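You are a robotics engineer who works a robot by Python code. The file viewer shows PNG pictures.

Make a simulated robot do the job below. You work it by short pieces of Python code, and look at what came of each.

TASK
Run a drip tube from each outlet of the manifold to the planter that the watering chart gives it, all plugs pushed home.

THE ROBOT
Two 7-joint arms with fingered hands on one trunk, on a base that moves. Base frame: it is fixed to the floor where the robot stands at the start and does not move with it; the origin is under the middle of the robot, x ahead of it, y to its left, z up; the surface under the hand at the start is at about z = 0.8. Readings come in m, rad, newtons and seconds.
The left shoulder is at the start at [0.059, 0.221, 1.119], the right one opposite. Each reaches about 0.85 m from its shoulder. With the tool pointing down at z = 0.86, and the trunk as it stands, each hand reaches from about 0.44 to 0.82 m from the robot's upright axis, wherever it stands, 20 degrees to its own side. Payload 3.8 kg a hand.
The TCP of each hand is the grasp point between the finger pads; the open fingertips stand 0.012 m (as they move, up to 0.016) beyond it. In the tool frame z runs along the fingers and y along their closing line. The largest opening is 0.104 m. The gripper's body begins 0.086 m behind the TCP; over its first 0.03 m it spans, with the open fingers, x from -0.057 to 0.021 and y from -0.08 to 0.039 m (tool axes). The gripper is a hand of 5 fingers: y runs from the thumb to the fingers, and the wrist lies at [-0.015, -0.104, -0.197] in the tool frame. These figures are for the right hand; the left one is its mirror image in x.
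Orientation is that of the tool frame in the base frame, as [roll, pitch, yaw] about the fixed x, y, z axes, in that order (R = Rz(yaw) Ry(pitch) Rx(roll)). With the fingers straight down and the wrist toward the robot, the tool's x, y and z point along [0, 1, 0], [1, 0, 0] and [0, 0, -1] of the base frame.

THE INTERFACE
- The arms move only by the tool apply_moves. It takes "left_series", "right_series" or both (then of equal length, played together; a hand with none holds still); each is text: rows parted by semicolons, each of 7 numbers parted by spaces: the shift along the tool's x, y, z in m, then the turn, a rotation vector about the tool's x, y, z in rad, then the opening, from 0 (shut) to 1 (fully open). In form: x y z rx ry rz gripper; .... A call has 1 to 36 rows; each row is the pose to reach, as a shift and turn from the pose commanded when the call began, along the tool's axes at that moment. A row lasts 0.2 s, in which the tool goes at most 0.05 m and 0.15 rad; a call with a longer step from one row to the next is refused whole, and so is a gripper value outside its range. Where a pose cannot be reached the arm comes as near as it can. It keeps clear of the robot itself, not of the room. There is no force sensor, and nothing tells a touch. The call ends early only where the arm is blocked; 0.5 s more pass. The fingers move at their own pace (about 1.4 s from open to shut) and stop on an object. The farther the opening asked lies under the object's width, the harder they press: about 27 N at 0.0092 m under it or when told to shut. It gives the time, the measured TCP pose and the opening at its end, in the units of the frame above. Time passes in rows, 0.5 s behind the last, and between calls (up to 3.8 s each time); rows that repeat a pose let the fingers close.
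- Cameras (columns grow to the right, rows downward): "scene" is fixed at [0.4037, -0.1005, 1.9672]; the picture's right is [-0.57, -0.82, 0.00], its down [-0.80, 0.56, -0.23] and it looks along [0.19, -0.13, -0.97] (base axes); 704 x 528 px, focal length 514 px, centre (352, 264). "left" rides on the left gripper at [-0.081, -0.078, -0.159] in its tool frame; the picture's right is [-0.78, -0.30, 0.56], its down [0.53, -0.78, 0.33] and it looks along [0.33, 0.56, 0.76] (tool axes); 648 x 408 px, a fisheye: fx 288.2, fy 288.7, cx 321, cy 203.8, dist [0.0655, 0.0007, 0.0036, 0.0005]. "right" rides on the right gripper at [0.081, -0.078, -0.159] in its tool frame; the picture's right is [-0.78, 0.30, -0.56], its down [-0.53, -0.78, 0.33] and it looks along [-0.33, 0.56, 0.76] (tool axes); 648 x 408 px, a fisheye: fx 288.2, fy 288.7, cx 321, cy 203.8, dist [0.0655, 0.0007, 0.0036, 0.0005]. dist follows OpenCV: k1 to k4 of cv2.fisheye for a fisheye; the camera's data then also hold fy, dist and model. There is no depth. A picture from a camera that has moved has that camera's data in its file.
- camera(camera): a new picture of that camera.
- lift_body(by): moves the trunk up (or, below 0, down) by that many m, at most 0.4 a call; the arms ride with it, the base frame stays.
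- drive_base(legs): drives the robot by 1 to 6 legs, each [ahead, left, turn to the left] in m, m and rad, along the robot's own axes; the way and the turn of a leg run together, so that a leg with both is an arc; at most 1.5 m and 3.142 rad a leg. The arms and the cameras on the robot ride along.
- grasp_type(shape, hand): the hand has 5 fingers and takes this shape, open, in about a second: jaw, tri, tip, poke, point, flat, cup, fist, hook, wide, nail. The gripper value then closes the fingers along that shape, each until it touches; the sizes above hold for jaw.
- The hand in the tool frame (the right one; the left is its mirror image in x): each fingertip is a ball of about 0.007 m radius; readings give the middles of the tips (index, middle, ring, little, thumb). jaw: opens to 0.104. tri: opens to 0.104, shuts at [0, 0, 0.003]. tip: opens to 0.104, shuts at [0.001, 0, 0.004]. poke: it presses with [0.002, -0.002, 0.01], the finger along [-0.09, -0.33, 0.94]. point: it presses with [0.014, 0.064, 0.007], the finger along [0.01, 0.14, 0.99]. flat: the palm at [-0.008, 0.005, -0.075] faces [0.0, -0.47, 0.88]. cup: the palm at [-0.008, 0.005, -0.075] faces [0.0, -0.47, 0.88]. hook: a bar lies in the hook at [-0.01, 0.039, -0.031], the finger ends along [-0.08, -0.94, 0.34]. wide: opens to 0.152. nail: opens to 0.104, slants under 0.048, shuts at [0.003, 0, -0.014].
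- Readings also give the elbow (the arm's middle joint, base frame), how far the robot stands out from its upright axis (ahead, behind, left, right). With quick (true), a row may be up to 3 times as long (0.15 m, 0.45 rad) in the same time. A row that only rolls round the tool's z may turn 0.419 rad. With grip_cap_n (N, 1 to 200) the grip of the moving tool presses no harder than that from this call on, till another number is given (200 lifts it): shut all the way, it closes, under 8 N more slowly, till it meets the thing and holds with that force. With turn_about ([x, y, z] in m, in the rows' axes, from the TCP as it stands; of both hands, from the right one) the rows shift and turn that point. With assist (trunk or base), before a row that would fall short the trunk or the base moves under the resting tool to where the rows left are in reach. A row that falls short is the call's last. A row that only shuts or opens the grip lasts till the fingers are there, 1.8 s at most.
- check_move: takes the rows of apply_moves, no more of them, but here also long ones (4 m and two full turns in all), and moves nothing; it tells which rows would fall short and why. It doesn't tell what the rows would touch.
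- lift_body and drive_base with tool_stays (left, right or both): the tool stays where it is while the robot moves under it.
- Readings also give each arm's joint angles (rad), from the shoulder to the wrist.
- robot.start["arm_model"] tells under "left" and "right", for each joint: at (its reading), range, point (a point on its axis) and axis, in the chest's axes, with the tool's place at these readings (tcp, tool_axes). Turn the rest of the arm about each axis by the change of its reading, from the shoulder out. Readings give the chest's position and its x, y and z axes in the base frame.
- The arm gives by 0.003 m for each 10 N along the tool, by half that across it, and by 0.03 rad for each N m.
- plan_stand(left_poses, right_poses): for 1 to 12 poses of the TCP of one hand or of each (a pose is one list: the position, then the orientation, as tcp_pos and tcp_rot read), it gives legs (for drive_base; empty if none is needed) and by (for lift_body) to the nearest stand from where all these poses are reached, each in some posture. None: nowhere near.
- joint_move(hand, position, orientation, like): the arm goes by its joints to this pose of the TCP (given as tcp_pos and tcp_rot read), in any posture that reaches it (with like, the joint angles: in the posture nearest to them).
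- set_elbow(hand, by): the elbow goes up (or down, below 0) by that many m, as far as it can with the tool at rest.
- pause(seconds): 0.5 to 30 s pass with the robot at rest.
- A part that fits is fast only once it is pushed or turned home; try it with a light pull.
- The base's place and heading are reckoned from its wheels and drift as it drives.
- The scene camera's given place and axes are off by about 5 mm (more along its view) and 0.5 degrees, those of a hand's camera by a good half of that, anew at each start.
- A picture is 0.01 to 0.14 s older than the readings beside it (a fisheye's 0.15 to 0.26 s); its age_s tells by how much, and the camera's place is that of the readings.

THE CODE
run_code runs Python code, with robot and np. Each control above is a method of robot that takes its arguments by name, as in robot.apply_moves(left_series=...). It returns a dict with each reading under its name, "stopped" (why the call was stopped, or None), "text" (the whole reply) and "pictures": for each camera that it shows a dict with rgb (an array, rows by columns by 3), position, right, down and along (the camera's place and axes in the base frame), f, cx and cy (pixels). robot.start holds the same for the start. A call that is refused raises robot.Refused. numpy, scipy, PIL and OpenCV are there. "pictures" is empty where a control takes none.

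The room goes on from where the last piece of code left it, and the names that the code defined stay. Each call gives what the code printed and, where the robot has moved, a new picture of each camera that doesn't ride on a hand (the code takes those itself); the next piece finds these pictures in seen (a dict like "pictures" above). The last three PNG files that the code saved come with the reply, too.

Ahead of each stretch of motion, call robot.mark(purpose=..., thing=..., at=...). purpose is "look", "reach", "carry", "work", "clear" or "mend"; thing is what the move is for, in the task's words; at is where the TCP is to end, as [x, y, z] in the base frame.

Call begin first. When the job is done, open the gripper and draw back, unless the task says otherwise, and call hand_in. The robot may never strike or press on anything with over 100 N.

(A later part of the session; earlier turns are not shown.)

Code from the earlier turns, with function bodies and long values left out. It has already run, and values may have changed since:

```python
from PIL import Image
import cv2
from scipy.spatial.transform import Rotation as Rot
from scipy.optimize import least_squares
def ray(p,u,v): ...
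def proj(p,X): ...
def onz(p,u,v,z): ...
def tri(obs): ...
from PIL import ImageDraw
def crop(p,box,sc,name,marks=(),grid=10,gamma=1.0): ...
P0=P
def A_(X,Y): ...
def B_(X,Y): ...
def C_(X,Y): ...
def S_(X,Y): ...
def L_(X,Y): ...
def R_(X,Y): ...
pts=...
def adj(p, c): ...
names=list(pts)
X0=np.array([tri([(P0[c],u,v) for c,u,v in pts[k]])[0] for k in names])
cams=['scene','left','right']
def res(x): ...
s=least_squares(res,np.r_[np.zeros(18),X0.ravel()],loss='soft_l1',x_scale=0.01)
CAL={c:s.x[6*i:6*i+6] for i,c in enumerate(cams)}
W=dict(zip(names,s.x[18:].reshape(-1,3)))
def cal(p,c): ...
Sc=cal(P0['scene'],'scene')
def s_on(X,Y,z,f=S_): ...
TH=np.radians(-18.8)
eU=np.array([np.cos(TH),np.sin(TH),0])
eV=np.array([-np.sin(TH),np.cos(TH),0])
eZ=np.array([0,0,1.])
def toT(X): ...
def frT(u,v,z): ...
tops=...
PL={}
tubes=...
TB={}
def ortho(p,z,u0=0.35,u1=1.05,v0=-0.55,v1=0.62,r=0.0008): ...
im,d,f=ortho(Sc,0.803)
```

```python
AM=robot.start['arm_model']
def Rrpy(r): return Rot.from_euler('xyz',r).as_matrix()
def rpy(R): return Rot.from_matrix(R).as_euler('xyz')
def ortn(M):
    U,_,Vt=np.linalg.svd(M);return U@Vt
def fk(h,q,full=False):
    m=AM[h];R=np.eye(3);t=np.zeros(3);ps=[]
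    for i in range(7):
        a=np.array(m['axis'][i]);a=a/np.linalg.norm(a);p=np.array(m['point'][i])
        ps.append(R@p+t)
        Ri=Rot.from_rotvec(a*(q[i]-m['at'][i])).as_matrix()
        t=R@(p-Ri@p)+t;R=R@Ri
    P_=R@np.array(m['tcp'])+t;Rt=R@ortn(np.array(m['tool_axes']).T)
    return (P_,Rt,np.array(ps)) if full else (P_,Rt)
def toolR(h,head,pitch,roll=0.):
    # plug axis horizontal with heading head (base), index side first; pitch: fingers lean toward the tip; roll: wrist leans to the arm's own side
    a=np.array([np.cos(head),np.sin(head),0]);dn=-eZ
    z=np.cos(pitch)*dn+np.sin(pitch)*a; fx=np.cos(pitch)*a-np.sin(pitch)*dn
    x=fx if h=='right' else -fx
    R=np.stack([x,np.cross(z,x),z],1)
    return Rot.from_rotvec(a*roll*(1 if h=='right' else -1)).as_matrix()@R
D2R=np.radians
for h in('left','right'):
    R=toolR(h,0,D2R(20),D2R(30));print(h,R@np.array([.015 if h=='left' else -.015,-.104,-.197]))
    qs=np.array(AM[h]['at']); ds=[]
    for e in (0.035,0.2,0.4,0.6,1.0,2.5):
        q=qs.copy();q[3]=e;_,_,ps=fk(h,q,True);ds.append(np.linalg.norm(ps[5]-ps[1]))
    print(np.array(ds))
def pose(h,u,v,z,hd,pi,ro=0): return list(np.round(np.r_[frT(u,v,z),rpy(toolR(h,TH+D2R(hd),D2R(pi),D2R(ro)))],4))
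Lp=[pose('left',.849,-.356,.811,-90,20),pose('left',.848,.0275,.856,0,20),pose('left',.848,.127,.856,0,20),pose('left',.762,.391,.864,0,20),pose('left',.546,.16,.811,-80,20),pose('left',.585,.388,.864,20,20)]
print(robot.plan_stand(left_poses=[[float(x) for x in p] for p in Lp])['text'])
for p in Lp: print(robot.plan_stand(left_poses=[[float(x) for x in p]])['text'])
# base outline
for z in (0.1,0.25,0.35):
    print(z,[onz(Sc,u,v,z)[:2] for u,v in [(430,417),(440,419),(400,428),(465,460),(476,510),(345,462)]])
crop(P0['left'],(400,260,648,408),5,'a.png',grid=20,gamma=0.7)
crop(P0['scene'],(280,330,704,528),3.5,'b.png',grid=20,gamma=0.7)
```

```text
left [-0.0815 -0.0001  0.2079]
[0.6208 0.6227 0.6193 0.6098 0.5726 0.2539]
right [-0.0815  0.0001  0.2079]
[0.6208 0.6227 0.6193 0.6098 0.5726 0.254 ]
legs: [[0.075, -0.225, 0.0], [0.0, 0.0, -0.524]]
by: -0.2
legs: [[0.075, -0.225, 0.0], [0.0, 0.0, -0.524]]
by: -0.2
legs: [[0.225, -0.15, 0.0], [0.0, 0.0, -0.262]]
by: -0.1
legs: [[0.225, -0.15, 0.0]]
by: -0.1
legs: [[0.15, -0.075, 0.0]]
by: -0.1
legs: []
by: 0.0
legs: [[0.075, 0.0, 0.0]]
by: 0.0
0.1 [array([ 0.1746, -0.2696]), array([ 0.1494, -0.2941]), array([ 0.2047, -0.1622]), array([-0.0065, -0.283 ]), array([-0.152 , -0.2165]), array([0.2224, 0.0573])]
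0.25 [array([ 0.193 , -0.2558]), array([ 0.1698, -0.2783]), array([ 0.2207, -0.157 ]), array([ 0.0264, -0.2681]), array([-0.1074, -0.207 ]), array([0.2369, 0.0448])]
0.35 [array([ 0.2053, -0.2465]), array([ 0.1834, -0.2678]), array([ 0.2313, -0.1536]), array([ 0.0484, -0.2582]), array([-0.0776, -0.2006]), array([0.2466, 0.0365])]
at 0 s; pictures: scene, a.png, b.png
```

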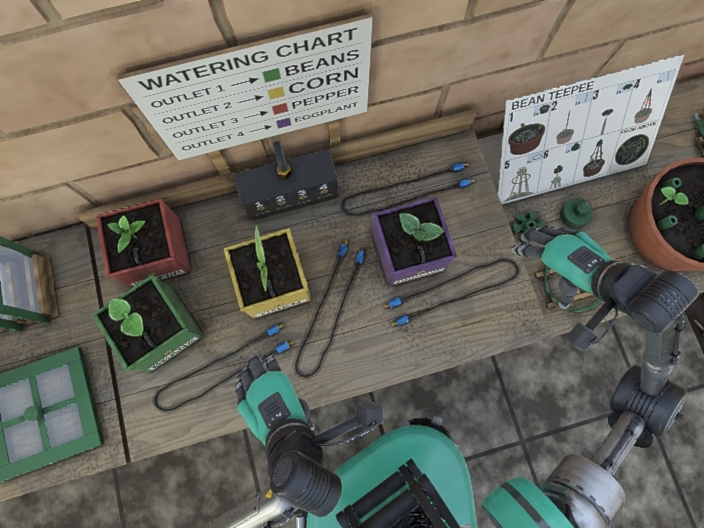

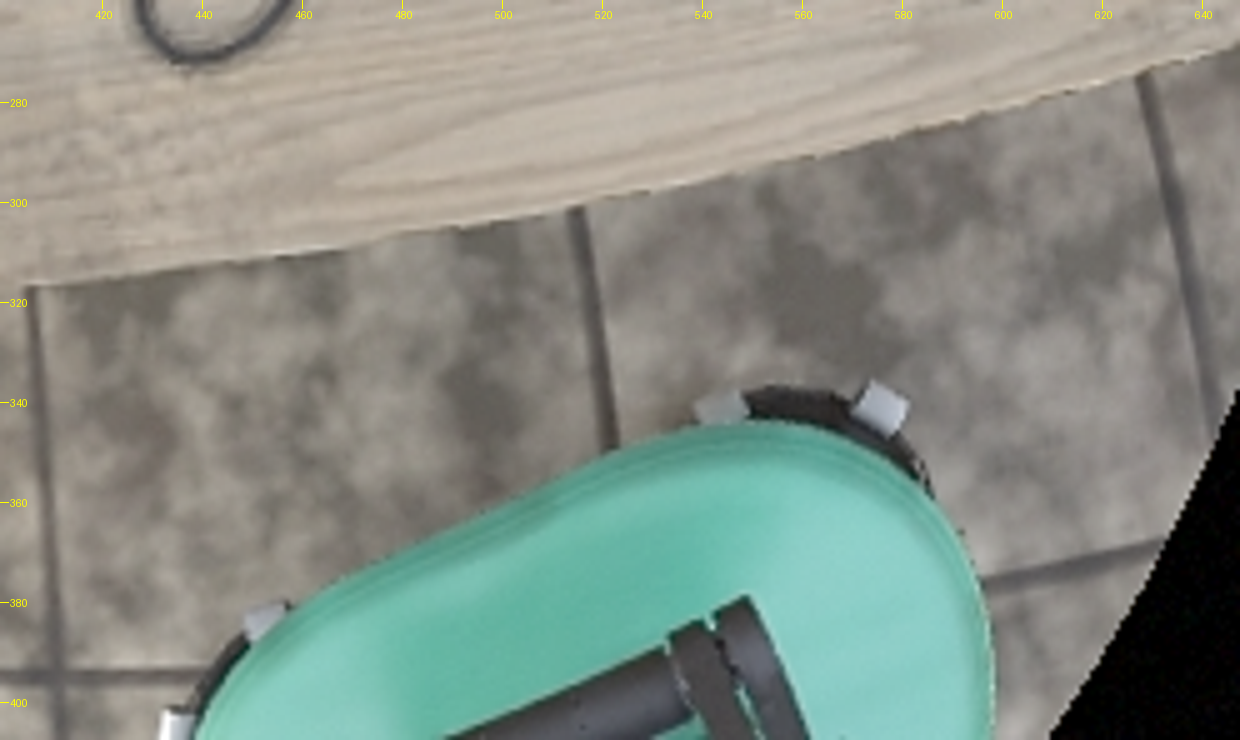

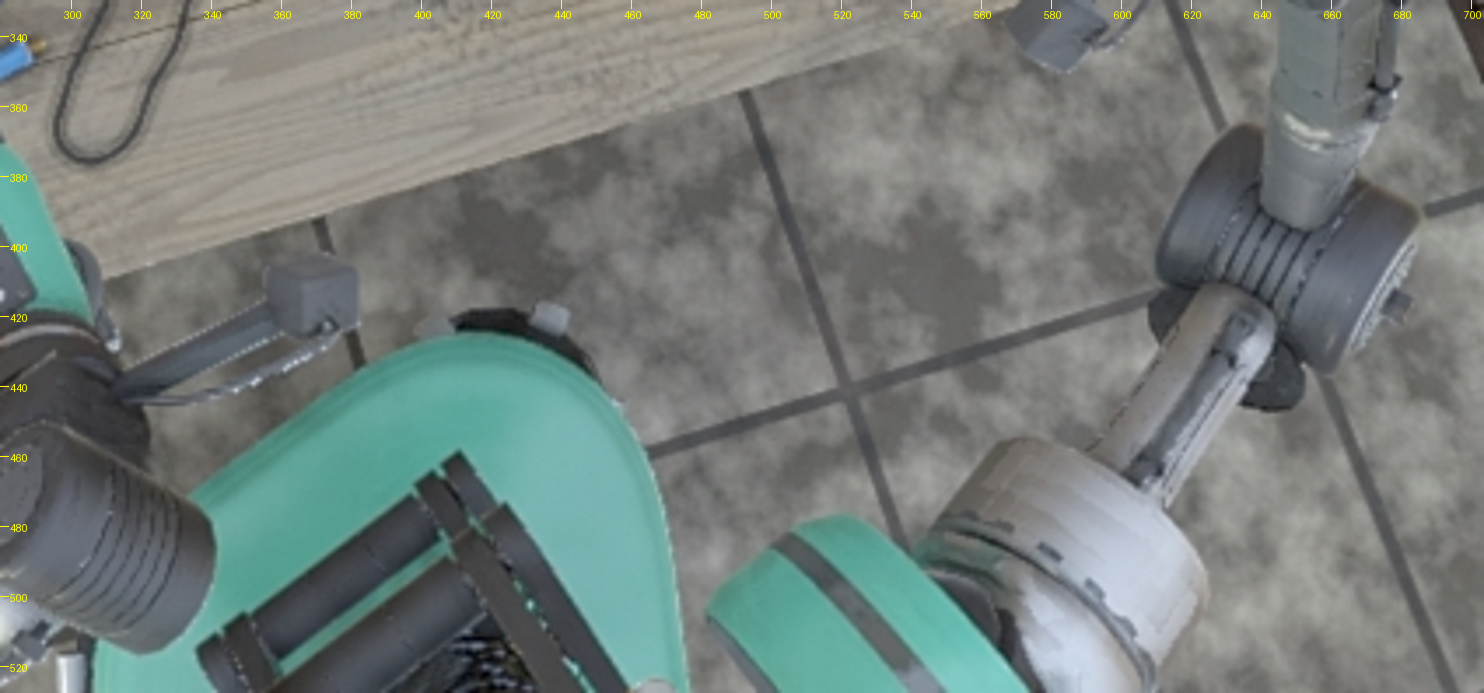

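```python
import time
PC={c:cal(P0[c],c) for c in P0}
def T(o):
    X,e=tri([(PC[c],u,v) for c,u,v in o]);return toT(X),e*1000
print('corn tip',T([A_(187,297),C_(998,512)]))
print('corn leaf',T([A_(241,676),C_(1053,907)]))
print('egg leaf R',T([A_(1422,257),B_(1170,828),S_(1274,427)]))
print('egg leaf L',T([A_(1105,165),B_(1140,524),S_(1119,362)]))
print('egg stem',T([A_(1245,262),B_(1092,690),S_(1185,407)]))
print('pepper top',T([L_(533,200),C_(203,453)]))
print('chart BL',T([L_(624,93),C_(531,122)]))
print('chart BR',T([R_(695,116),('scene',366.5,110.5)]))
print('pipe',T([A_(365,38),B_(1192,52),C_(1113,12)]))
print('nut',T([A_(420,165),B_(1080,112),C_(1162,178)]))
X,e=tri([(PC['left'],550,379.5),(PC['scene'],410.5,459)]);print('knee',X,e)
X,e=tri([(PC['left'],576,340.5),(PC['scene'],437,420.5)]);print('wheel blk',X,e)
X,e=tri([(PC['left'],543.5,341),(PC['scene'],403.5,423.5)]);print('wheel blk',X,e)
print('drip egg',T([A_(1283,380),B_(995,742),S_(1190,482)]))
print('soil stem egg',T([A_(1229,346),('right',40+1070/5,715/5)]))
im,d,f=ortho(Sc,0.803,u0=0.1,u1=1.1,v0=-1.0,v1=0.85,r=0.0013);im.save('a.png')
print(robot.start['text'])
```

```text
corn tip (array([0.7622, 0.1306, 1.022 ]), array([0.6483, 0.6483]))
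corn leaf (array([0.6413, 0.1487, 0.9808]), array([0.59, 0.59]))
egg leaf R (array([ 0.6677, -0.2314,  0.9562]), array([1.1342, 1.1965, 1.4636]))
egg leaf L (array([ 0.7247, -0.1523,  0.9712]), array([0.2135, 0.5326, 0.4044]))
egg stem (array([ 0.6927, -0.1848,  0.9456]), array([1.4556, 4.4129, 3.0555]))
pepper top (array([0.8644, 0.3833, 0.9942]), array([1.9893, 1.9893]))
chart BL (array([0.9483, 0.2521, 1.0018]), array([0.4674, 0.4674]))
chart BR (array([ 0.9471, -0.1474,  1.0066]), array([0.2227, 0.2227]))
pipe (array([0.9617, 0.0516, 0.9521]), array([0.8255, 1.2925, 1.88  ]))
nut (array([0.9074, 0.0522, 0.9218]), array([1.6285, 1.4763, 0.2631]))
knee [ 0.1692 -0.1262  0.5114] [0.0017 0.0017]
wheel blk [ 0.1674 -0.2707  0.2189] [0.0001 0.0001]
wheel blk [ 0.2259 -0.173   0.2606] [0.001 0.001]
drip egg (array([ 0.6532, -0.1778,  0.9383]), array([1.1332, 0.9621, 1.3463]))
soil stem egg (array([ 0.6922, -0.1813,  0.9173]), array([3.7699, 3.7699]))
t: 0.0
left_tcp_pos: [0.4586, -0.0119, 1.1586]
left_tcp_rot: [-3.14, 0.0, 1.571]
left_finger_gap: 0.1037
left_shape: jaw
left_fingertips: [[-0.0067, 0.0578, 0.0036], [0.0111, 0.0589, 0.0038], [0.0279, 0.0601, 0.0001], [0.0427, 0.0566, -0.0187], [0.001, -0.0592, 0.0013]]
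left_joint angles: [1.916, 0.3, -1.033, 1.785, 1.171, -2.011, 1.272]
left_elbow: [0.3384, 0.2844, 1.1867]
right_tcp_pos: [0.3794, -0.4588, 1.1354]
right_tcp_rot: [3.142, 0.001, 1.571]
right_finger_gap: 0.1035
right_shape: jaw
right_fingertips: [[0.0062, 0.0572, 0.0024], [-0.0114, 0.0594, 0.0038], [-0.0278, 0.0599, -0.0006], [-0.0427, 0.0582, -0.0191], [-0.0002, -0.059, 0.002]]
right_joint angles: [0.48, 1.248, 0.663, 1.957, 1.388, -1.962, 0.192]
right_elbow: [0.1059, -0.5009, 1.0551]
trunk travel left (down, up): [-0.2, 0.256]
robot x, y, heading: [0.0038, -0.0055, 0.001]
stands out: [0.534, 0.32, 0.351, 0.568]
chest position: [0.0206, -0.0001, 1.1253]
chest axes: [[0.9851, 0.0, -0.1721], [0.0, 1.0, 0.0001], [0.1721, -0.0001, 0.9851]]
at 0 s; pictures: a.png
```

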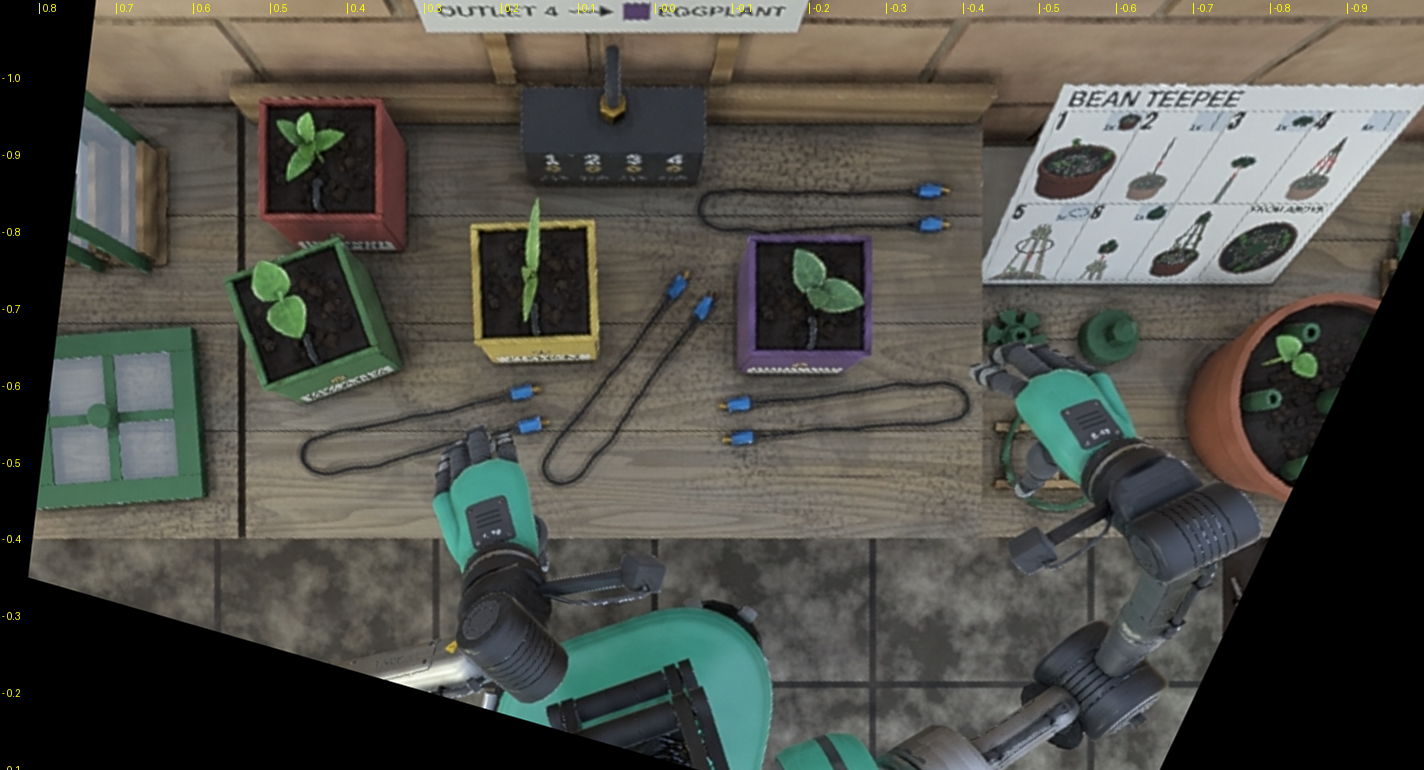

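```python
LOG=[];ST={'r':robot.start}
def show(r,h=None):
    ST['r']=r
    ks=['t','stopped']+[f'{x}_{k}' for x in ([h] if h else ['left','right']) for k in ('tcp_pos','tcp_rot','finger_gap','joint angles','elbow')]+['chest position']
    print({k:r.get(k) for k in ks})
def leg_to(u,v,hd):
    r=ST['r'];x,y,th=r['robot x, y, heading']
    T_=frT(u,v,0);d=T_[:2]-[x,y];w=TH+D2R(hd)-th
    d=np.array([[np.cos(th),np.sin(th)],[-np.sin(th),np.cos(th)]])@d
    if abs(w)>1e-4:
        M=np.array([[np.sin(w),-(1-np.cos(w))],[1-np.cos(w),np.sin(w)]])/w
        d=np.linalg.solve(M,d)
    return [round(float(d[0]),3),round(float(d[1]),3),round(float(w),3)]
leg=leg_to(0.115,0.10,-15);print(leg)
robot.mark(purpose='reach',thing='plug of the tube for the beans',at=[0.613,-0.028,0.812])
r=robot.drive_base(legs=[leg]);show(r);print(r['robot x, y, heading'],r['chest axes'],r['stands out'])
r=robot.grasp_type(shape='tip',hand='left');show(r);print(r['left_fingertips'])
PICS=[]
def snap(c,stand=None):
    r=robot.camera(camera=c);p=r['pictures'][c];p['cam']=c;p['stand']=STAND;p['read']={k:v for k,v in r.items() if k not in('pictures','text')};p['id']=len(PICS);PICS.append(p);return p
STAND=1
pl=snap('left');pr=snap('right');ps=snap('scene')
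print(pl['read'])
Image.fromarray(pl['rgb']).resize((1296,816),Image.LANCZOS).save('l.png')
Image.fromarray(pr['rgb']).resize((1296,816),Image.LANCZOS).save('r.png')
```

```text
[0.115, 0.102, -0.591]
{'t': 2.6, 'stopped': None, 'left_tcp_pos': [0.5156, -0.205, 1.1594], 'left_tcp_rot': [3.141, 0.0, 0.984], 'left_finger_gap': 0.1037, 'left_joint angles': [1.916, 0.3, -1.033, 1.785, 1.171, -2.011, 1.271], 'left_elbow': [0.58, 0.1056, 1.1846], 'right_tcp_pos': [0.2031, -0.5352, 1.1378], 'right_tcp_rot': [-3.141, -0.001, 0.985], 'right_finger_gap': 0.1035, 'right_joint angles': [0.48, 1.248, 0.665, 1.957, 1.388, -1.962, 0.192], 'right_elbow': [-0.0511, -0.4178, 1.053], 'chest position': [0.1587, 0.0473, 1.1261]}
[0.1427, 0.0566, -0.581] [[0.8201, -0.5458, -0.1719], [0.5541, 0.8325, 0.0002], [0.143, -0.0954, 0.9851]] [0.534, 0.36, 0.351, 0.569]
{'t': 3.5, 'stopped': None, 'left_tcp_pos': [0.5157, -0.2049, 1.1596], 'left_tcp_rot': [3.141, 0.0, 0.984], 'left_finger_gap': 0.0982, 'left_joint angles': [1.916, 0.298, -1.033, 1.785, 1.171, -2.011, 1.272], 'left_elbow': [0.58, 0.1056, 1.1846], 'right_tcp_pos': [0.2032, -0.5352, 1.1378], 'right_tcp_rot': [-3.141, -0.001, 0.985], 'right_finger_gap': 0.1035, 'right_joint angles': [0.48, 1.248, 0.665, 1.957, 1.388, -1.962, 0.192], 'right_elbow': [-0.0511, -0.4178, 1.053], 'chest position': [0.1588, 0.0473, 1.1261]}
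[[-0.0013, 0.0581, 0.0026], [0.0091, -0.0027, -0.0455], [0.0247, -0.007, -0.0542], [0.037, -0.0086, -0.0569], [0.001, -0.0592, 0.0013]]
{'stopped': None, 'taken': ''}
at 4 s; pictures: scene, l.png, r.png
```

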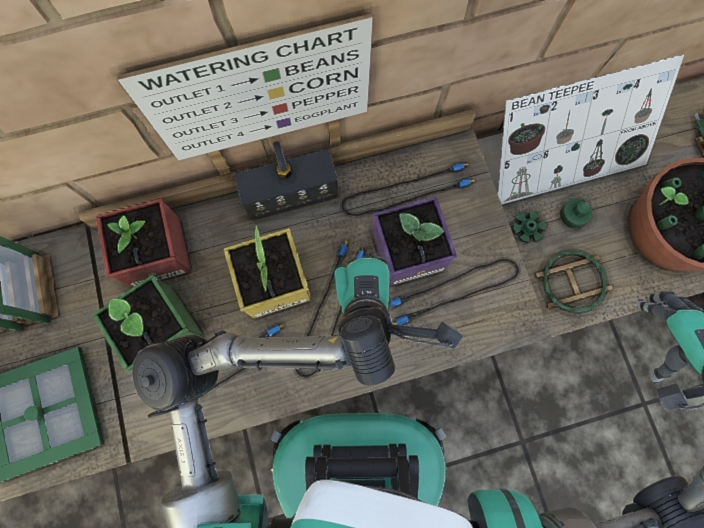

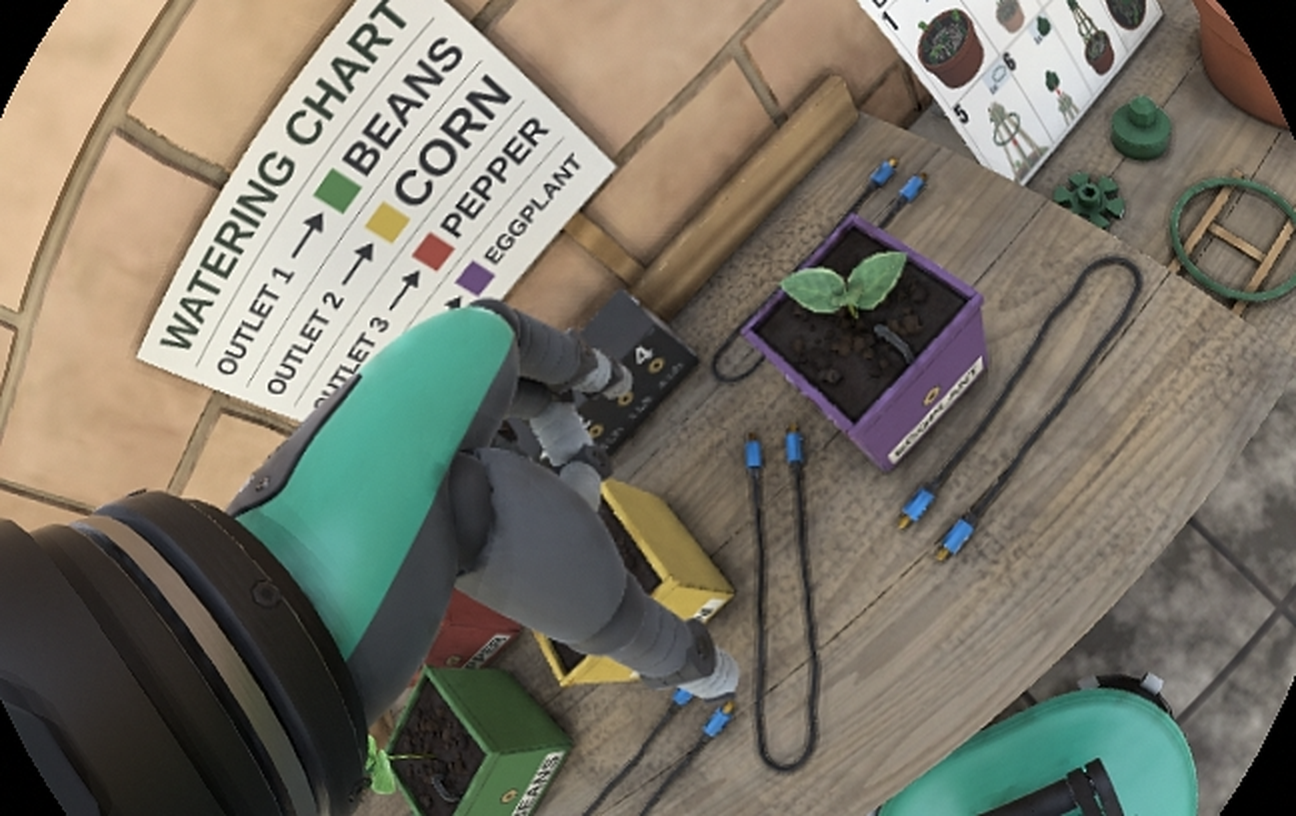

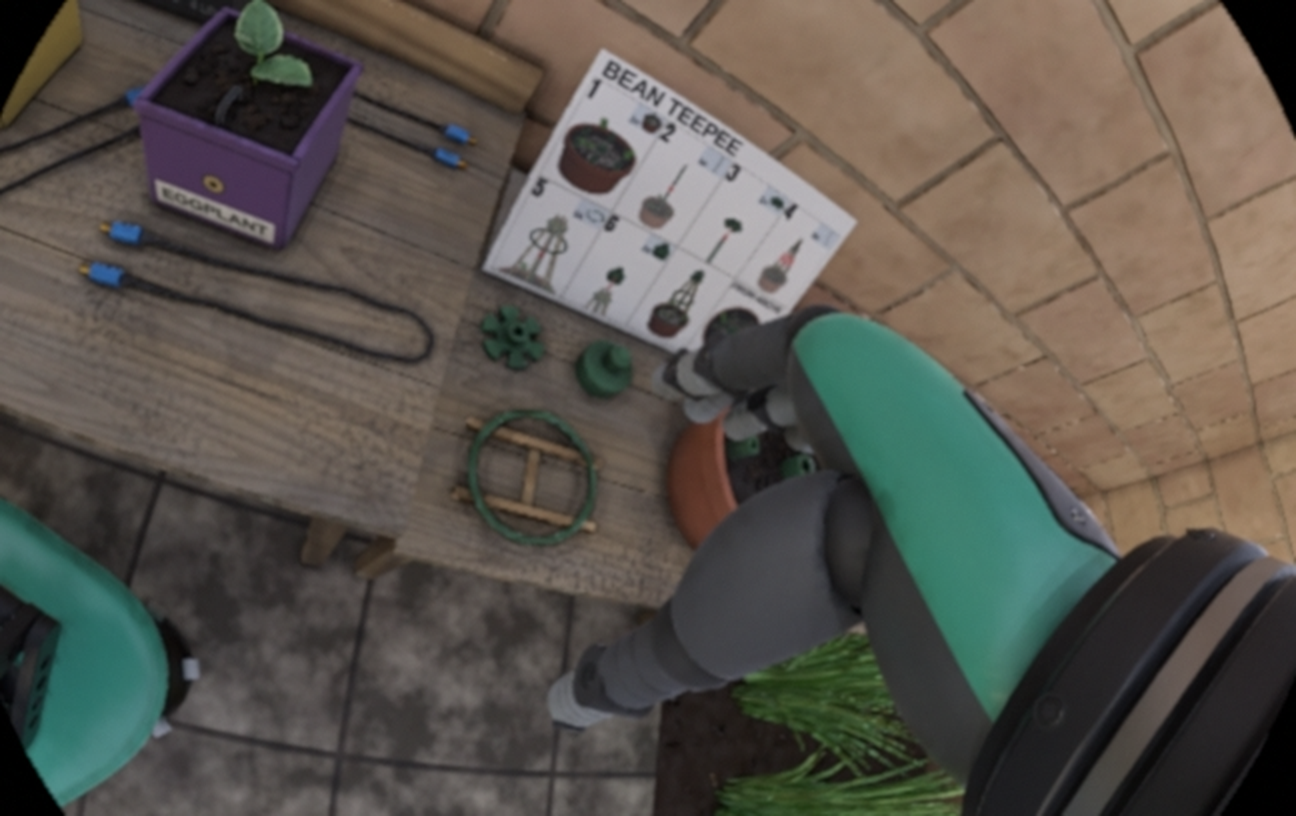

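```python
def camR(p): return ortn(np.stack([p['right'],p['down'],p['along']],1))
def chest(r): return np.array(r['chest position']),ortn(np.array(r['chest axes']).T)
for h,pp in (('left',pl),('right',pr)):
    for rr,p in ((robot.start,P0[h]),(ST['r'],pp)):
        c,Rc=chest(rr)
        print(h,Rc.T@(p['position']-c),Rot.from_matrix(Rc.T@camR(p)).as_rotvec(), 'tcp',Rc.T@(np.array(rr[h+'_tcp_pos'])-c))
        Rt=Rrpy(rr[h+'_tcp_rot']);print('    in tool',Rt.T@(p['position']-rr[h+'_tcp_pos']),(Rt.T@camR(p)).T.ravel())
for z in (0,0.2,0.4):
    print(z,[toT(onz(pr,u/2,v/2,z)) for u,v in ((660,612),(655,812))])
print('legs',toT(onz(pr,310/2,565/2,0)),toT(onz(pr,330/2,562/2,0)),toT(onz(pr,362/2,576/2,0)))
crop(pr,(0,180,330,408),4.5,'a.png',grid=20,gamma=0.6)
crop(pl,(230,140,400,380),5,'b.png',grid=20,gamma=0.7)
crop(pl,(360,200,520,300),9,'c.png',grid=10,gamma=0.8)
```

```text
left [ 0.32   -0.0936  0.2512] [-1.21    1.9395 -0.1029] tcp [ 0.4257 -0.0118  0.1082]
    in tool [-0.0818 -0.0798 -0.159 ] [-0.7766 -0.2936  0.5574  0.5334 -0.7772  0.3339  0.3352  0.5566  0.7602]
left [ 0.3205 -0.0936  0.25  ] [-1.2092  1.9395 -0.1024] tcp [ 0.4246 -0.0122  0.1082]
    in tool [-0.0814 -0.078  -0.1576] [-0.7761 -0.2952  0.5573  0.5341 -0.7775  0.3319  0.3354  0.5552  0.7611]
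right [ 0.2478 -0.3787  0.2168] [-2.366   1.469  -1.2661] tcp [ 0.3517 -0.4587  0.0717]
    in tool [ 0.0799 -0.0774 -0.1608] [-0.7762  0.2975 -0.5559 -0.5357 -0.7761  0.3327 -0.3324  0.556   0.7618]
right [ 0.2487 -0.3789  0.2152] [-2.3666  1.4702 -1.266 ] tcp [ 0.3523 -0.4603  0.0735]
    in tool [ 0.0817 -0.0776 -0.1574] [-0.7754  0.2963 -0.5577 -0.5351 -0.7773  0.331  -0.3354  0.555   0.7612]
0 [array([ 0.503 , -1.2537,  0.    ]), array([-0.0266, -1.2924,  0.    ])]
0.2 [array([ 0.4733, -1.113 ,  0.2   ]), array([ 0.0255, -1.1457,  0.2   ])]
0.4 [array([ 0.4436, -0.9723,  0.4   ]), array([ 0.0776, -0.9991,  0.4   ])]
legs [ 0.4391 -0.3724  0.    ] [ 0.456  -0.4116  0.    ] [ 0.4442 -0.4845  0.    ]
at 4 s; pictures: a.png, b.png, c.png
```

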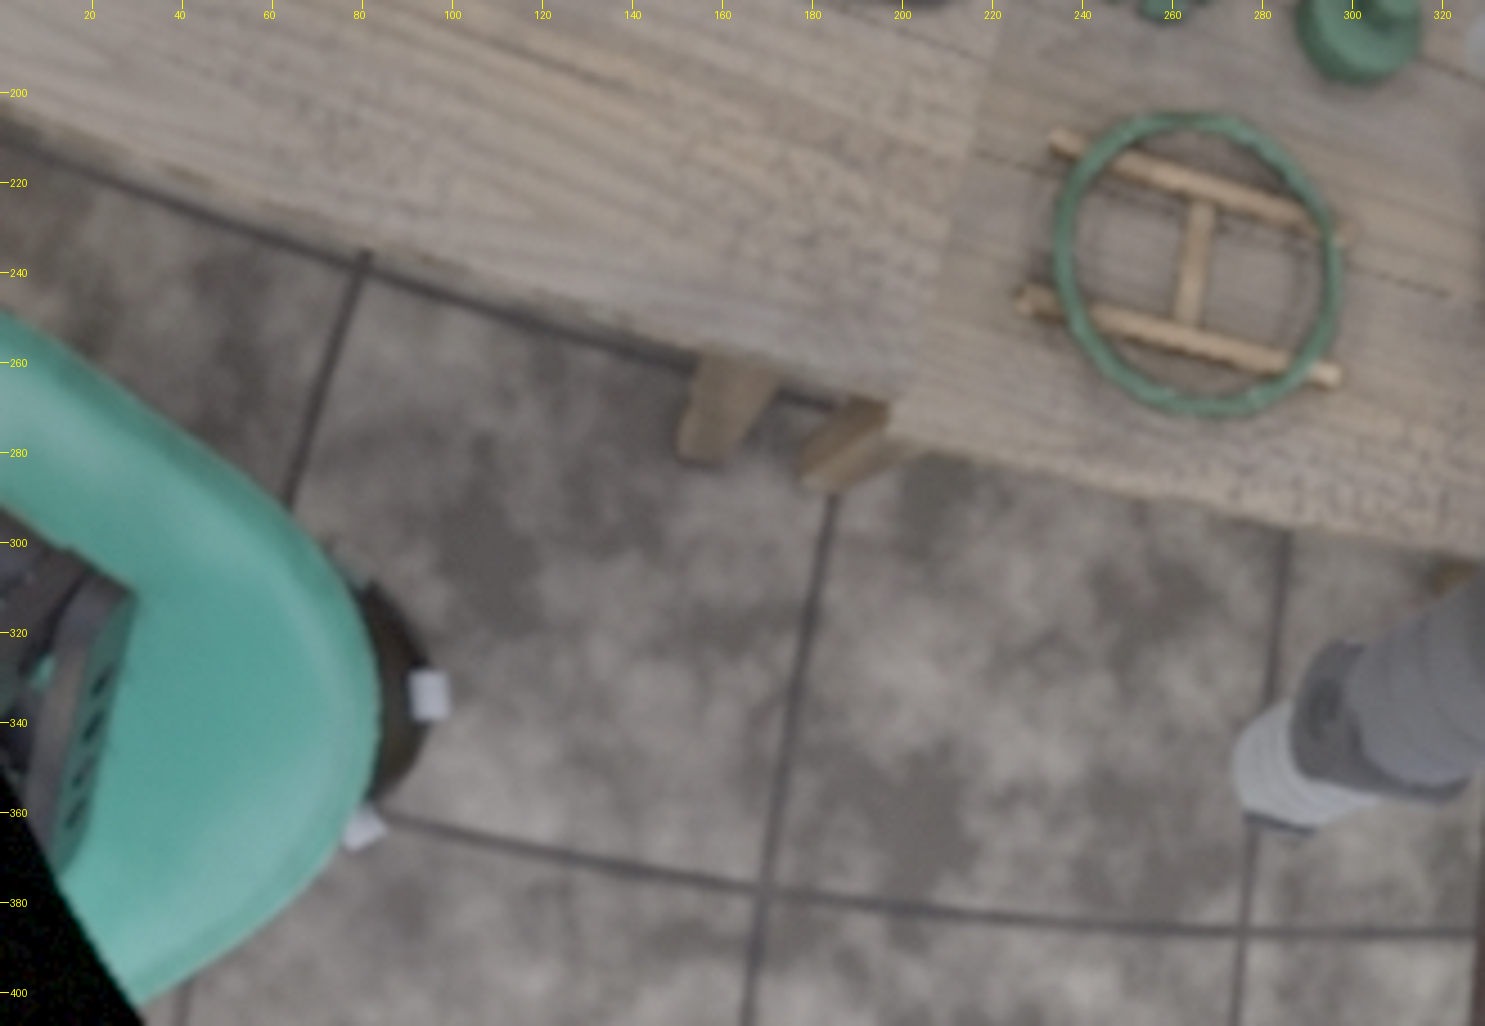

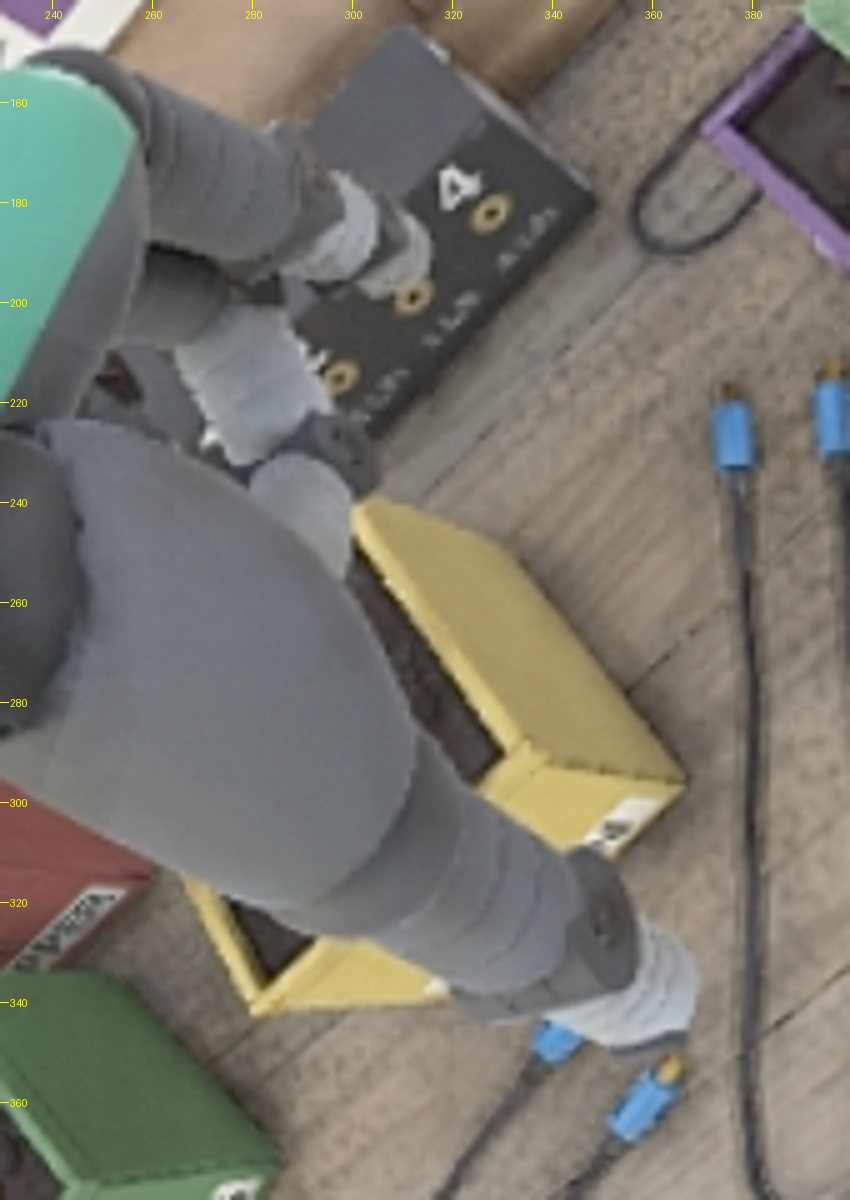

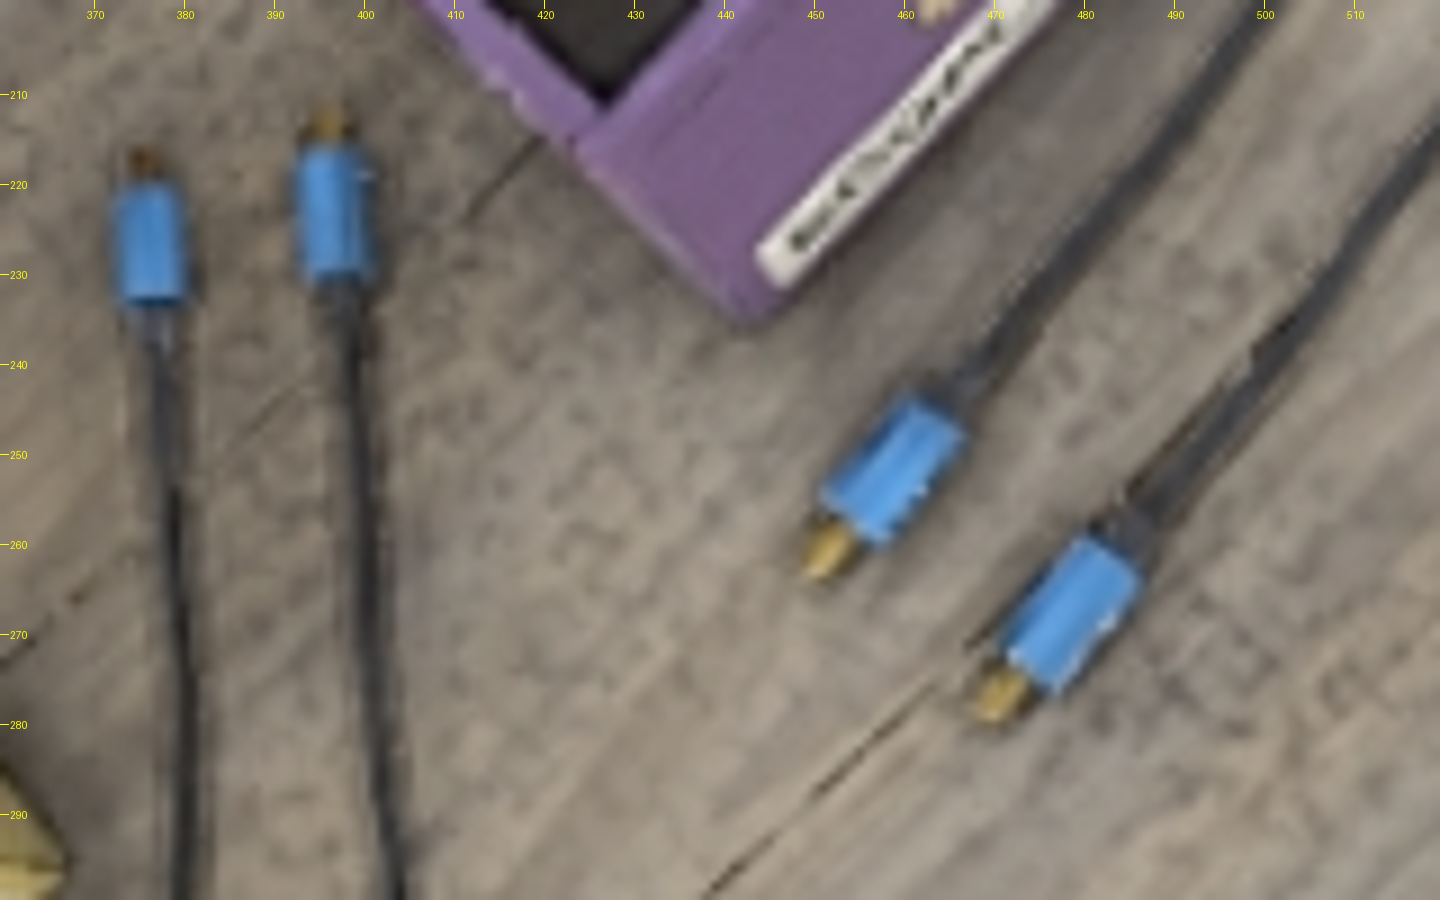

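```python
from scipy.spatial.transform import Slerp, RotationSpline
from scipy.interpolate import CubicSpline, PchipInterpolator
MT={'left':np.array([-0.0812,-0.0782,-0.1587]),'right':np.array([0.0812,-0.0782,-0.1587])}
MR={'left':ortn(np.array([[-0.7761,-0.2958,0.5569],[0.5347,-0.7770,0.3322],[0.3344,0.5556,0.7612]]).T),
    'right':ortn(np.array([[-0.7761,0.2958,-0.5569],[-0.5347,-0.7770,0.3322],[-0.3344,0.5556,0.7612]]).T)}
def tool_of(p):
    h=p['cam'];R=camR(p)@MR[h].T;return p['position']-R@MT[h],R
for c in P0: P0[c].update(cam=c,stand=0)
print(pl['position'],pr['position'],tool_of(pl)[0],rpy(tool_of(pl)[1]),tool_of(pr)[0],rpy(tool_of(pr)[1]))
CMD={'left':tool_of(pl),'right':tool_of(pr)};GR={'left':1.0,'right':1.0}
ODO={0:np.zeros(3),1:np.zeros(3)}   # world = Rz(th)*odom + (x,y)
def o2w(p,R,s=None):
    o=ODO[STAND if s is None else s];Q=Rot.from_rotvec([0,0,o[2]]).as_matrix();return Q@p+[o[0],o[1],0],Q@R
def w2o(p,R,s=None):
    o=ODO[STAND if s is None else s];Q=Rot.from_rotvec([0,0,o[2]]).as_matrix();return Q.T@(p-[o[0],o[1],0]),Q.T@R
def path(h,wps,vmax=0.04,wmax=0.13,n=None,ease=True):
    # wps: list of (p,R,grip) in the world frame; gives rows along one smooth path
    p0,R0=CMD[h];ps=[p0];Rs=[R0];gs=[GR[h]]
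    for w in wps:
        p,R=w2o(np.array(w[0],float),w[1]);ps.append(p);Rs.append(R);gs.append(gs[-1] if len(w)<3 or w[2] is None else w[2])
    ps=np.array(ps);RR=Rot.from_matrix(np.array(Rs))
    seg=[max(np.linalg.norm(ps[i+1]-ps[i])/vmax,(RR[i].inv()*RR[i+1]).magnitude()/wmax,1e-3) for i in range(len(wps))]
    s=np.r_[0,np.cumsum(seg)]
    rv=[np.zeros(3)]
    for i in range(len(wps)): rv.append(rv[-1]+(RR[i+1]*RR[i].inv()).as_rotvec())
    fp=PchipInterpolator(s,toT(ps));sl=Slerp(s,RR)
    N=n or max(1,int(np.ceil(s[-1]*(1.2 if ease else 1))))
    while True:
        t=np.arange(1,N+1)/N
        if ease and N>3:
            k=0.45 if N<20 else 0.15
            t=(1-k)*t+k*(3*t*t-2*t**3)
        ss=np.clip(t*s[-1],0,s[-1]);pT=fp(ss);P_=pT[:,:1]*eU+pT[:,1:2]*eV+pT[:,2:]*eZ;R_=sl(ss);G=np.interp(ss,s,gs)
        dp=np.linalg.norm(np.diff(np.vstack([p0,P_]),axis=0),axis=1).max()
        Ra=Rot.concatenate([RR[0],R_]);dr=(Ra[:-1].inv()*Ra[1:]).magnitude().max()
        if dp<0.049 and dr<0.148: break
        N+=1
    rows=[np.r_[R0.T@(p-p0),Rot.from_matrix(R0.T@R.as_matrix()).as_rotvec(),g] for p,R,g in zip(P_,R_,G)]
    return rows,(P_,R_.as_matrix())
def txt(rows): return '; '.join(' '.join('%.5f'%x for x in r) for r in rows)
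def chk(h,wps,**k):
    rows,_=path(h,wps,**k);r=robot.check_move(**{h+'_series':txt(rows)});print(len(rows),'rows:',r['text'][:600])
def go(h,wps,hold=0,cap=None,**k):
    rows,(P_,R_)=path(h,wps,**k);rows=rows+[rows[-1]]*hold
    assert len(rows)<=36,len(rows)
    kw={h+'_series':txt(rows)}
    if cap: kw['grip_cap_n']=cap
    r=robot.apply_moves(**kw);ST['r']=r
    CMD[h]=(P_[-1],R_[-1]);GR[h]=float(rows[-1][6])
    p=snap(h);p['read']={k:v for k,v in r.items() if k not in('pictures','text')};p['cmd']=CMD[h]
    tp,tR=tool_of(p)
    e=CMD[h][1].T@(tp-CMD[h][0]);er=Rot.from_matrix(CMD[h][1].T@tR).as_rotvec()
    print(f"pic {p['id']} rows {len(rows)} t {r['t']} stopped {r['stopped']} tcpT {toT(o2w(tp,tR)[0])} err(tool,mm) {np.round(e*1000,2)} mrad {np.round(er*1000,1)} gap {r[h+'_finger_gap']}")
    print('  q',r[h+'_joint angles'],'elbowT',toT(np.array(r[h+'_elbow'])),'chest',r['chest position'],'tips',r[h+'_fingertips'][0],r[h+'_fingertips'][4])
    extra=[l for l in r['text'].split('\n') if ':' not in l or l.split(':')[0] not in r]
    if extra: print(extra)
    return p
def TR(h,hd,pi,ro=0): return toolR(h,TH+D2R(hd),D2R(pi),D2R(ro))
def big(p,name='l.png',marks=()): crop(p,(0,0,p['rgb'].shape[1],p['rgb'].shape[0]),2.2,name,marks=marks,grid=50,gamma=0.85)
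wp=[(frT(0.555,0.13,1.03),TR('left',-90,10),0.45),(frT(0.565,0.19,0.93),TR('left',-79,20),0.3)]
chk('left',wp)
robot.mark(purpose='reach',thing='plug of the tube for the beans',at=[0.613,-0.028,0.812])
p=go('left',wp);big(p)
```

```text
[ 0.4056 -0.2294  1.3172] [ 0.1837 -0.4244  1.2953] [ 0.5158 -0.205   1.1586] [ 3.1411 -0.0005  0.985 ] [ 0.2038 -0.5352  1.1365] [-3.1402  0.0003  0.985 ]
10 rows: left hand would fall short: row 8, 9, 10 (row 8: joint 4 at its end (1 is at the shoulder); short by 0.03 m and 0.07 rad; the last pose is in reach with the trunk moved by 0.1 m; with assist the robot looks for a place from which the rows are in reach)
left fingertips at the last pose, as now bent (base frame): [[0.654, -0.012, 0.928], [0.596, 0.022, 0.97], [0.595, 0.04, 0.972], [0.595, 0.052, 0.971], [0.538, 0.005, 0.928]]
pic 3 rows 10 t 5.6 stopped None tcpT [0.5584 0.151  1.0015] err(tool,mm) [-59.22 -13.93 -54.53] mrad [ 36.6 121.6 124. ] gap 0.0381
  q [1.747, 1.23, -1.297, 2.508, 1.143, -1.546, 1.646] elbowT [0.4193 0.5239 1.1328] chest [0.1588, 0.0481, 1.1264] tips [-0.0008, 0.0228, 0.004] [0.0, -0.026, 0.0029]
at 6 s; pictures: scene, l.png
```

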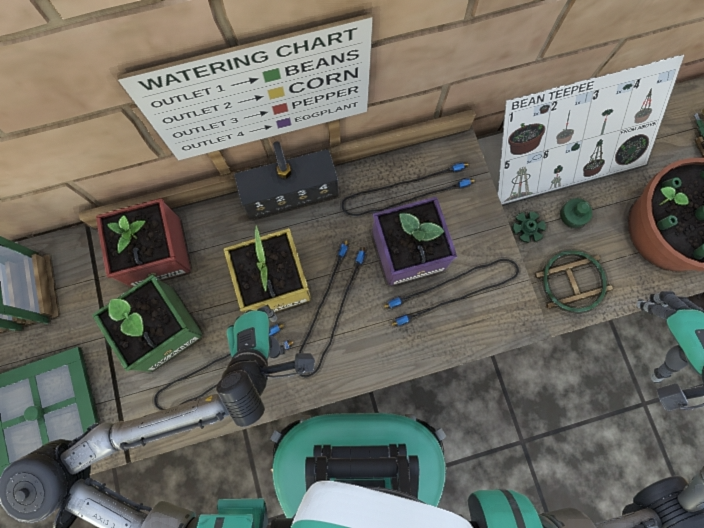

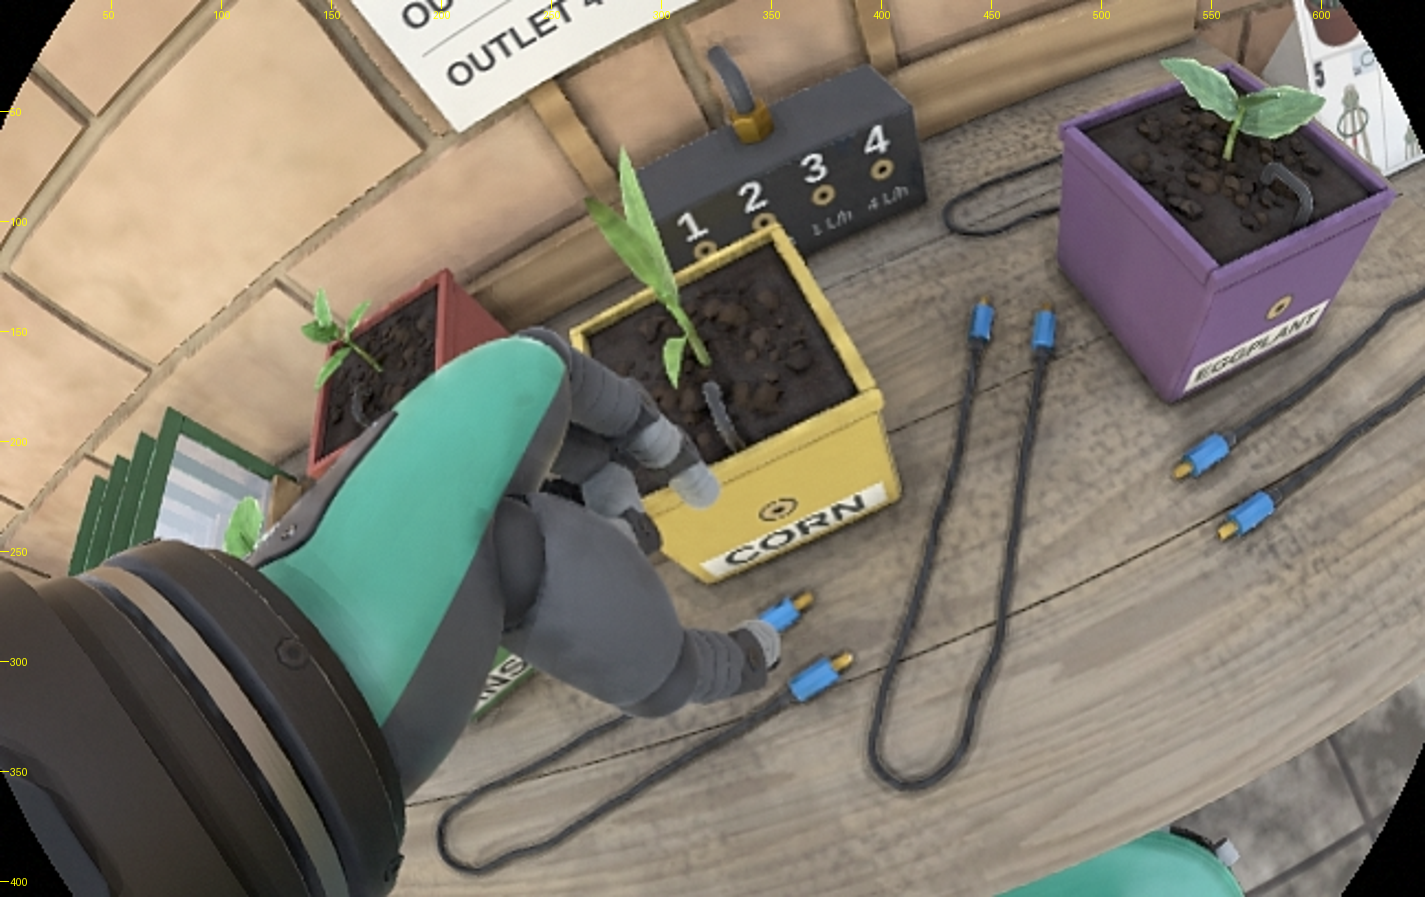

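```python
print(ST['r']['text'])
print(robot.check_move(left_series='0 0 0 0 0 0 0.38')['text'])
tp,tR=tool_of(p);print(tp,[tp+tR@np.array(x) for x in ST['r']['left_fingertips']])
CMD['left']=tool_of(p);p.pop('cmd')
P0['scene']['id']='S0';P0['left']['id']='L0';P0['right']['id']='R0'
def wc(p,CAL_=None,ODO_=None):
    # picture with its camera in the world frame
    CAL_=CAL_ or CAL;ODO_=ODO_ or ODO
    q=adj(p,CAL_[p['cam']])
    if p['cam']!='scene':
        o=ODO_[p['stand']];c,s=np.cos(o[2]),np.sin(o[2]);Q=np.array([[c,-s,0],[s,c,0],[0,0,1]])
        q['position']=Q@q['position']+[o[0],o[1],0]
        for k in('right','down','along'): q[k]=Q@q[k]
    return q
ZT=0.803
def orth(p,z=None,u0=0.38,u1=0.96,v0=-0.45,v1=0.56,r=0.0008,gray=False):
    z=ZT if z is None else z
    q=wc(p);us=np.arange(u1,u0,-r);vs=np.arange(v1,v0,-r)
    X=us[:,None,None]*eU+vs[None,:,None]*eV+z*eZ
    uv=proj(q,X).astype(np.float32)
    return cv2.remap(p['rgb'],uv[...,0],uv[...,1],cv2.INTER_CUBIC)
a=[orth(x,r=0.0014) for x in (P0['scene'],P0['left'],pl,p,P0['right'],pr)]
Image.fromarray(np.vstack([np.hstack(a[0:2]),np.hstack(a[2:4]),np.hstack(a[4:6])])).save('a.png')
```

```text
t: 5.6
left_tcp_pos: [0.5778, -0.0384, 1.0016]
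left_tcp_rot: [3.141, 0.226, 1.304]
left_finger_gap: 0.0381
left_shape: tip
left_fingertips: [[-0.0008, 0.0228, 0.004], [0.0102, -0.0044, -0.0477], [0.0247, -0.0071, -0.0562], [0.0362, -0.0077, -0.0637], [0.0, -0.026, 0.0029]]
left_joint angles: [1.747, 1.23, -1.297, 2.508, 1.143, -1.546, 1.646]
left_elbow: [0.5658, 0.3608, 1.1328]
left hand out of reach, approached as far as the arm can: row 8 (row 8: joint 4 at its end (1 is at the shoulder); short by 0.03 m and 0.07 rad)
right_tcp_pos: [0.2033, -0.5357, 1.1376]
right_tcp_rot: [-3.141, -0.001, 0.985]
right_finger_gap: 0.1035
right_shape: jaw
right_fingertips: [[0.0062, 0.0572, 0.0024], [-0.0114, 0.0594, 0.0038], [-0.0278, 0.0599, -0.0006], [-0.0427, 0.0582, -0.0191], [-0.0002, -0.059, 0.002]]
right_joint angles: [0.476, 1.243, 0.665, 1.958, 1.384, -1.962, 0.19]
right_elbow: [-0.0497, -0.4212, 1.0537]
left joints allow a turn about the tool's z of: [0.0, -1.396]
trunk travel left (down, up): [-0.2, 0.256]
robot x, y, heading: [0.1426, 0.0566, -0.581]
stands out: [0.464, 0.36, 0.55, 0.568]
chest position: [0.1588, 0.0481, 1.1264]
chest axes: [[0.8204, -0.5458, -0.1706], [0.554, 0.8325, 0.0004], [0.1418, -0.0948, 0.9853]]
every row is in reach
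left fingertips at the last pose, as now bent (base frame): [[0.6, -0.045, 0.998], [0.579, -0.018, 1.046], [0.581, 0.0, 1.05], [0.583, 0.012, 1.055], [0.553, -0.031, 0.998]]
[ 0.5773 -0.037   1.0015] [array([ 0.5988, -0.0446,  0.9978]), array([ 0.5784, -0.0159,  1.0457]), array([0.58  , 0.0003, 1.0507]), array([0.5828, 0.0129, 1.0554]), array([ 0.552 , -0.0308,  0.9987])]
at 6 s; pictures: scene, a.png
```

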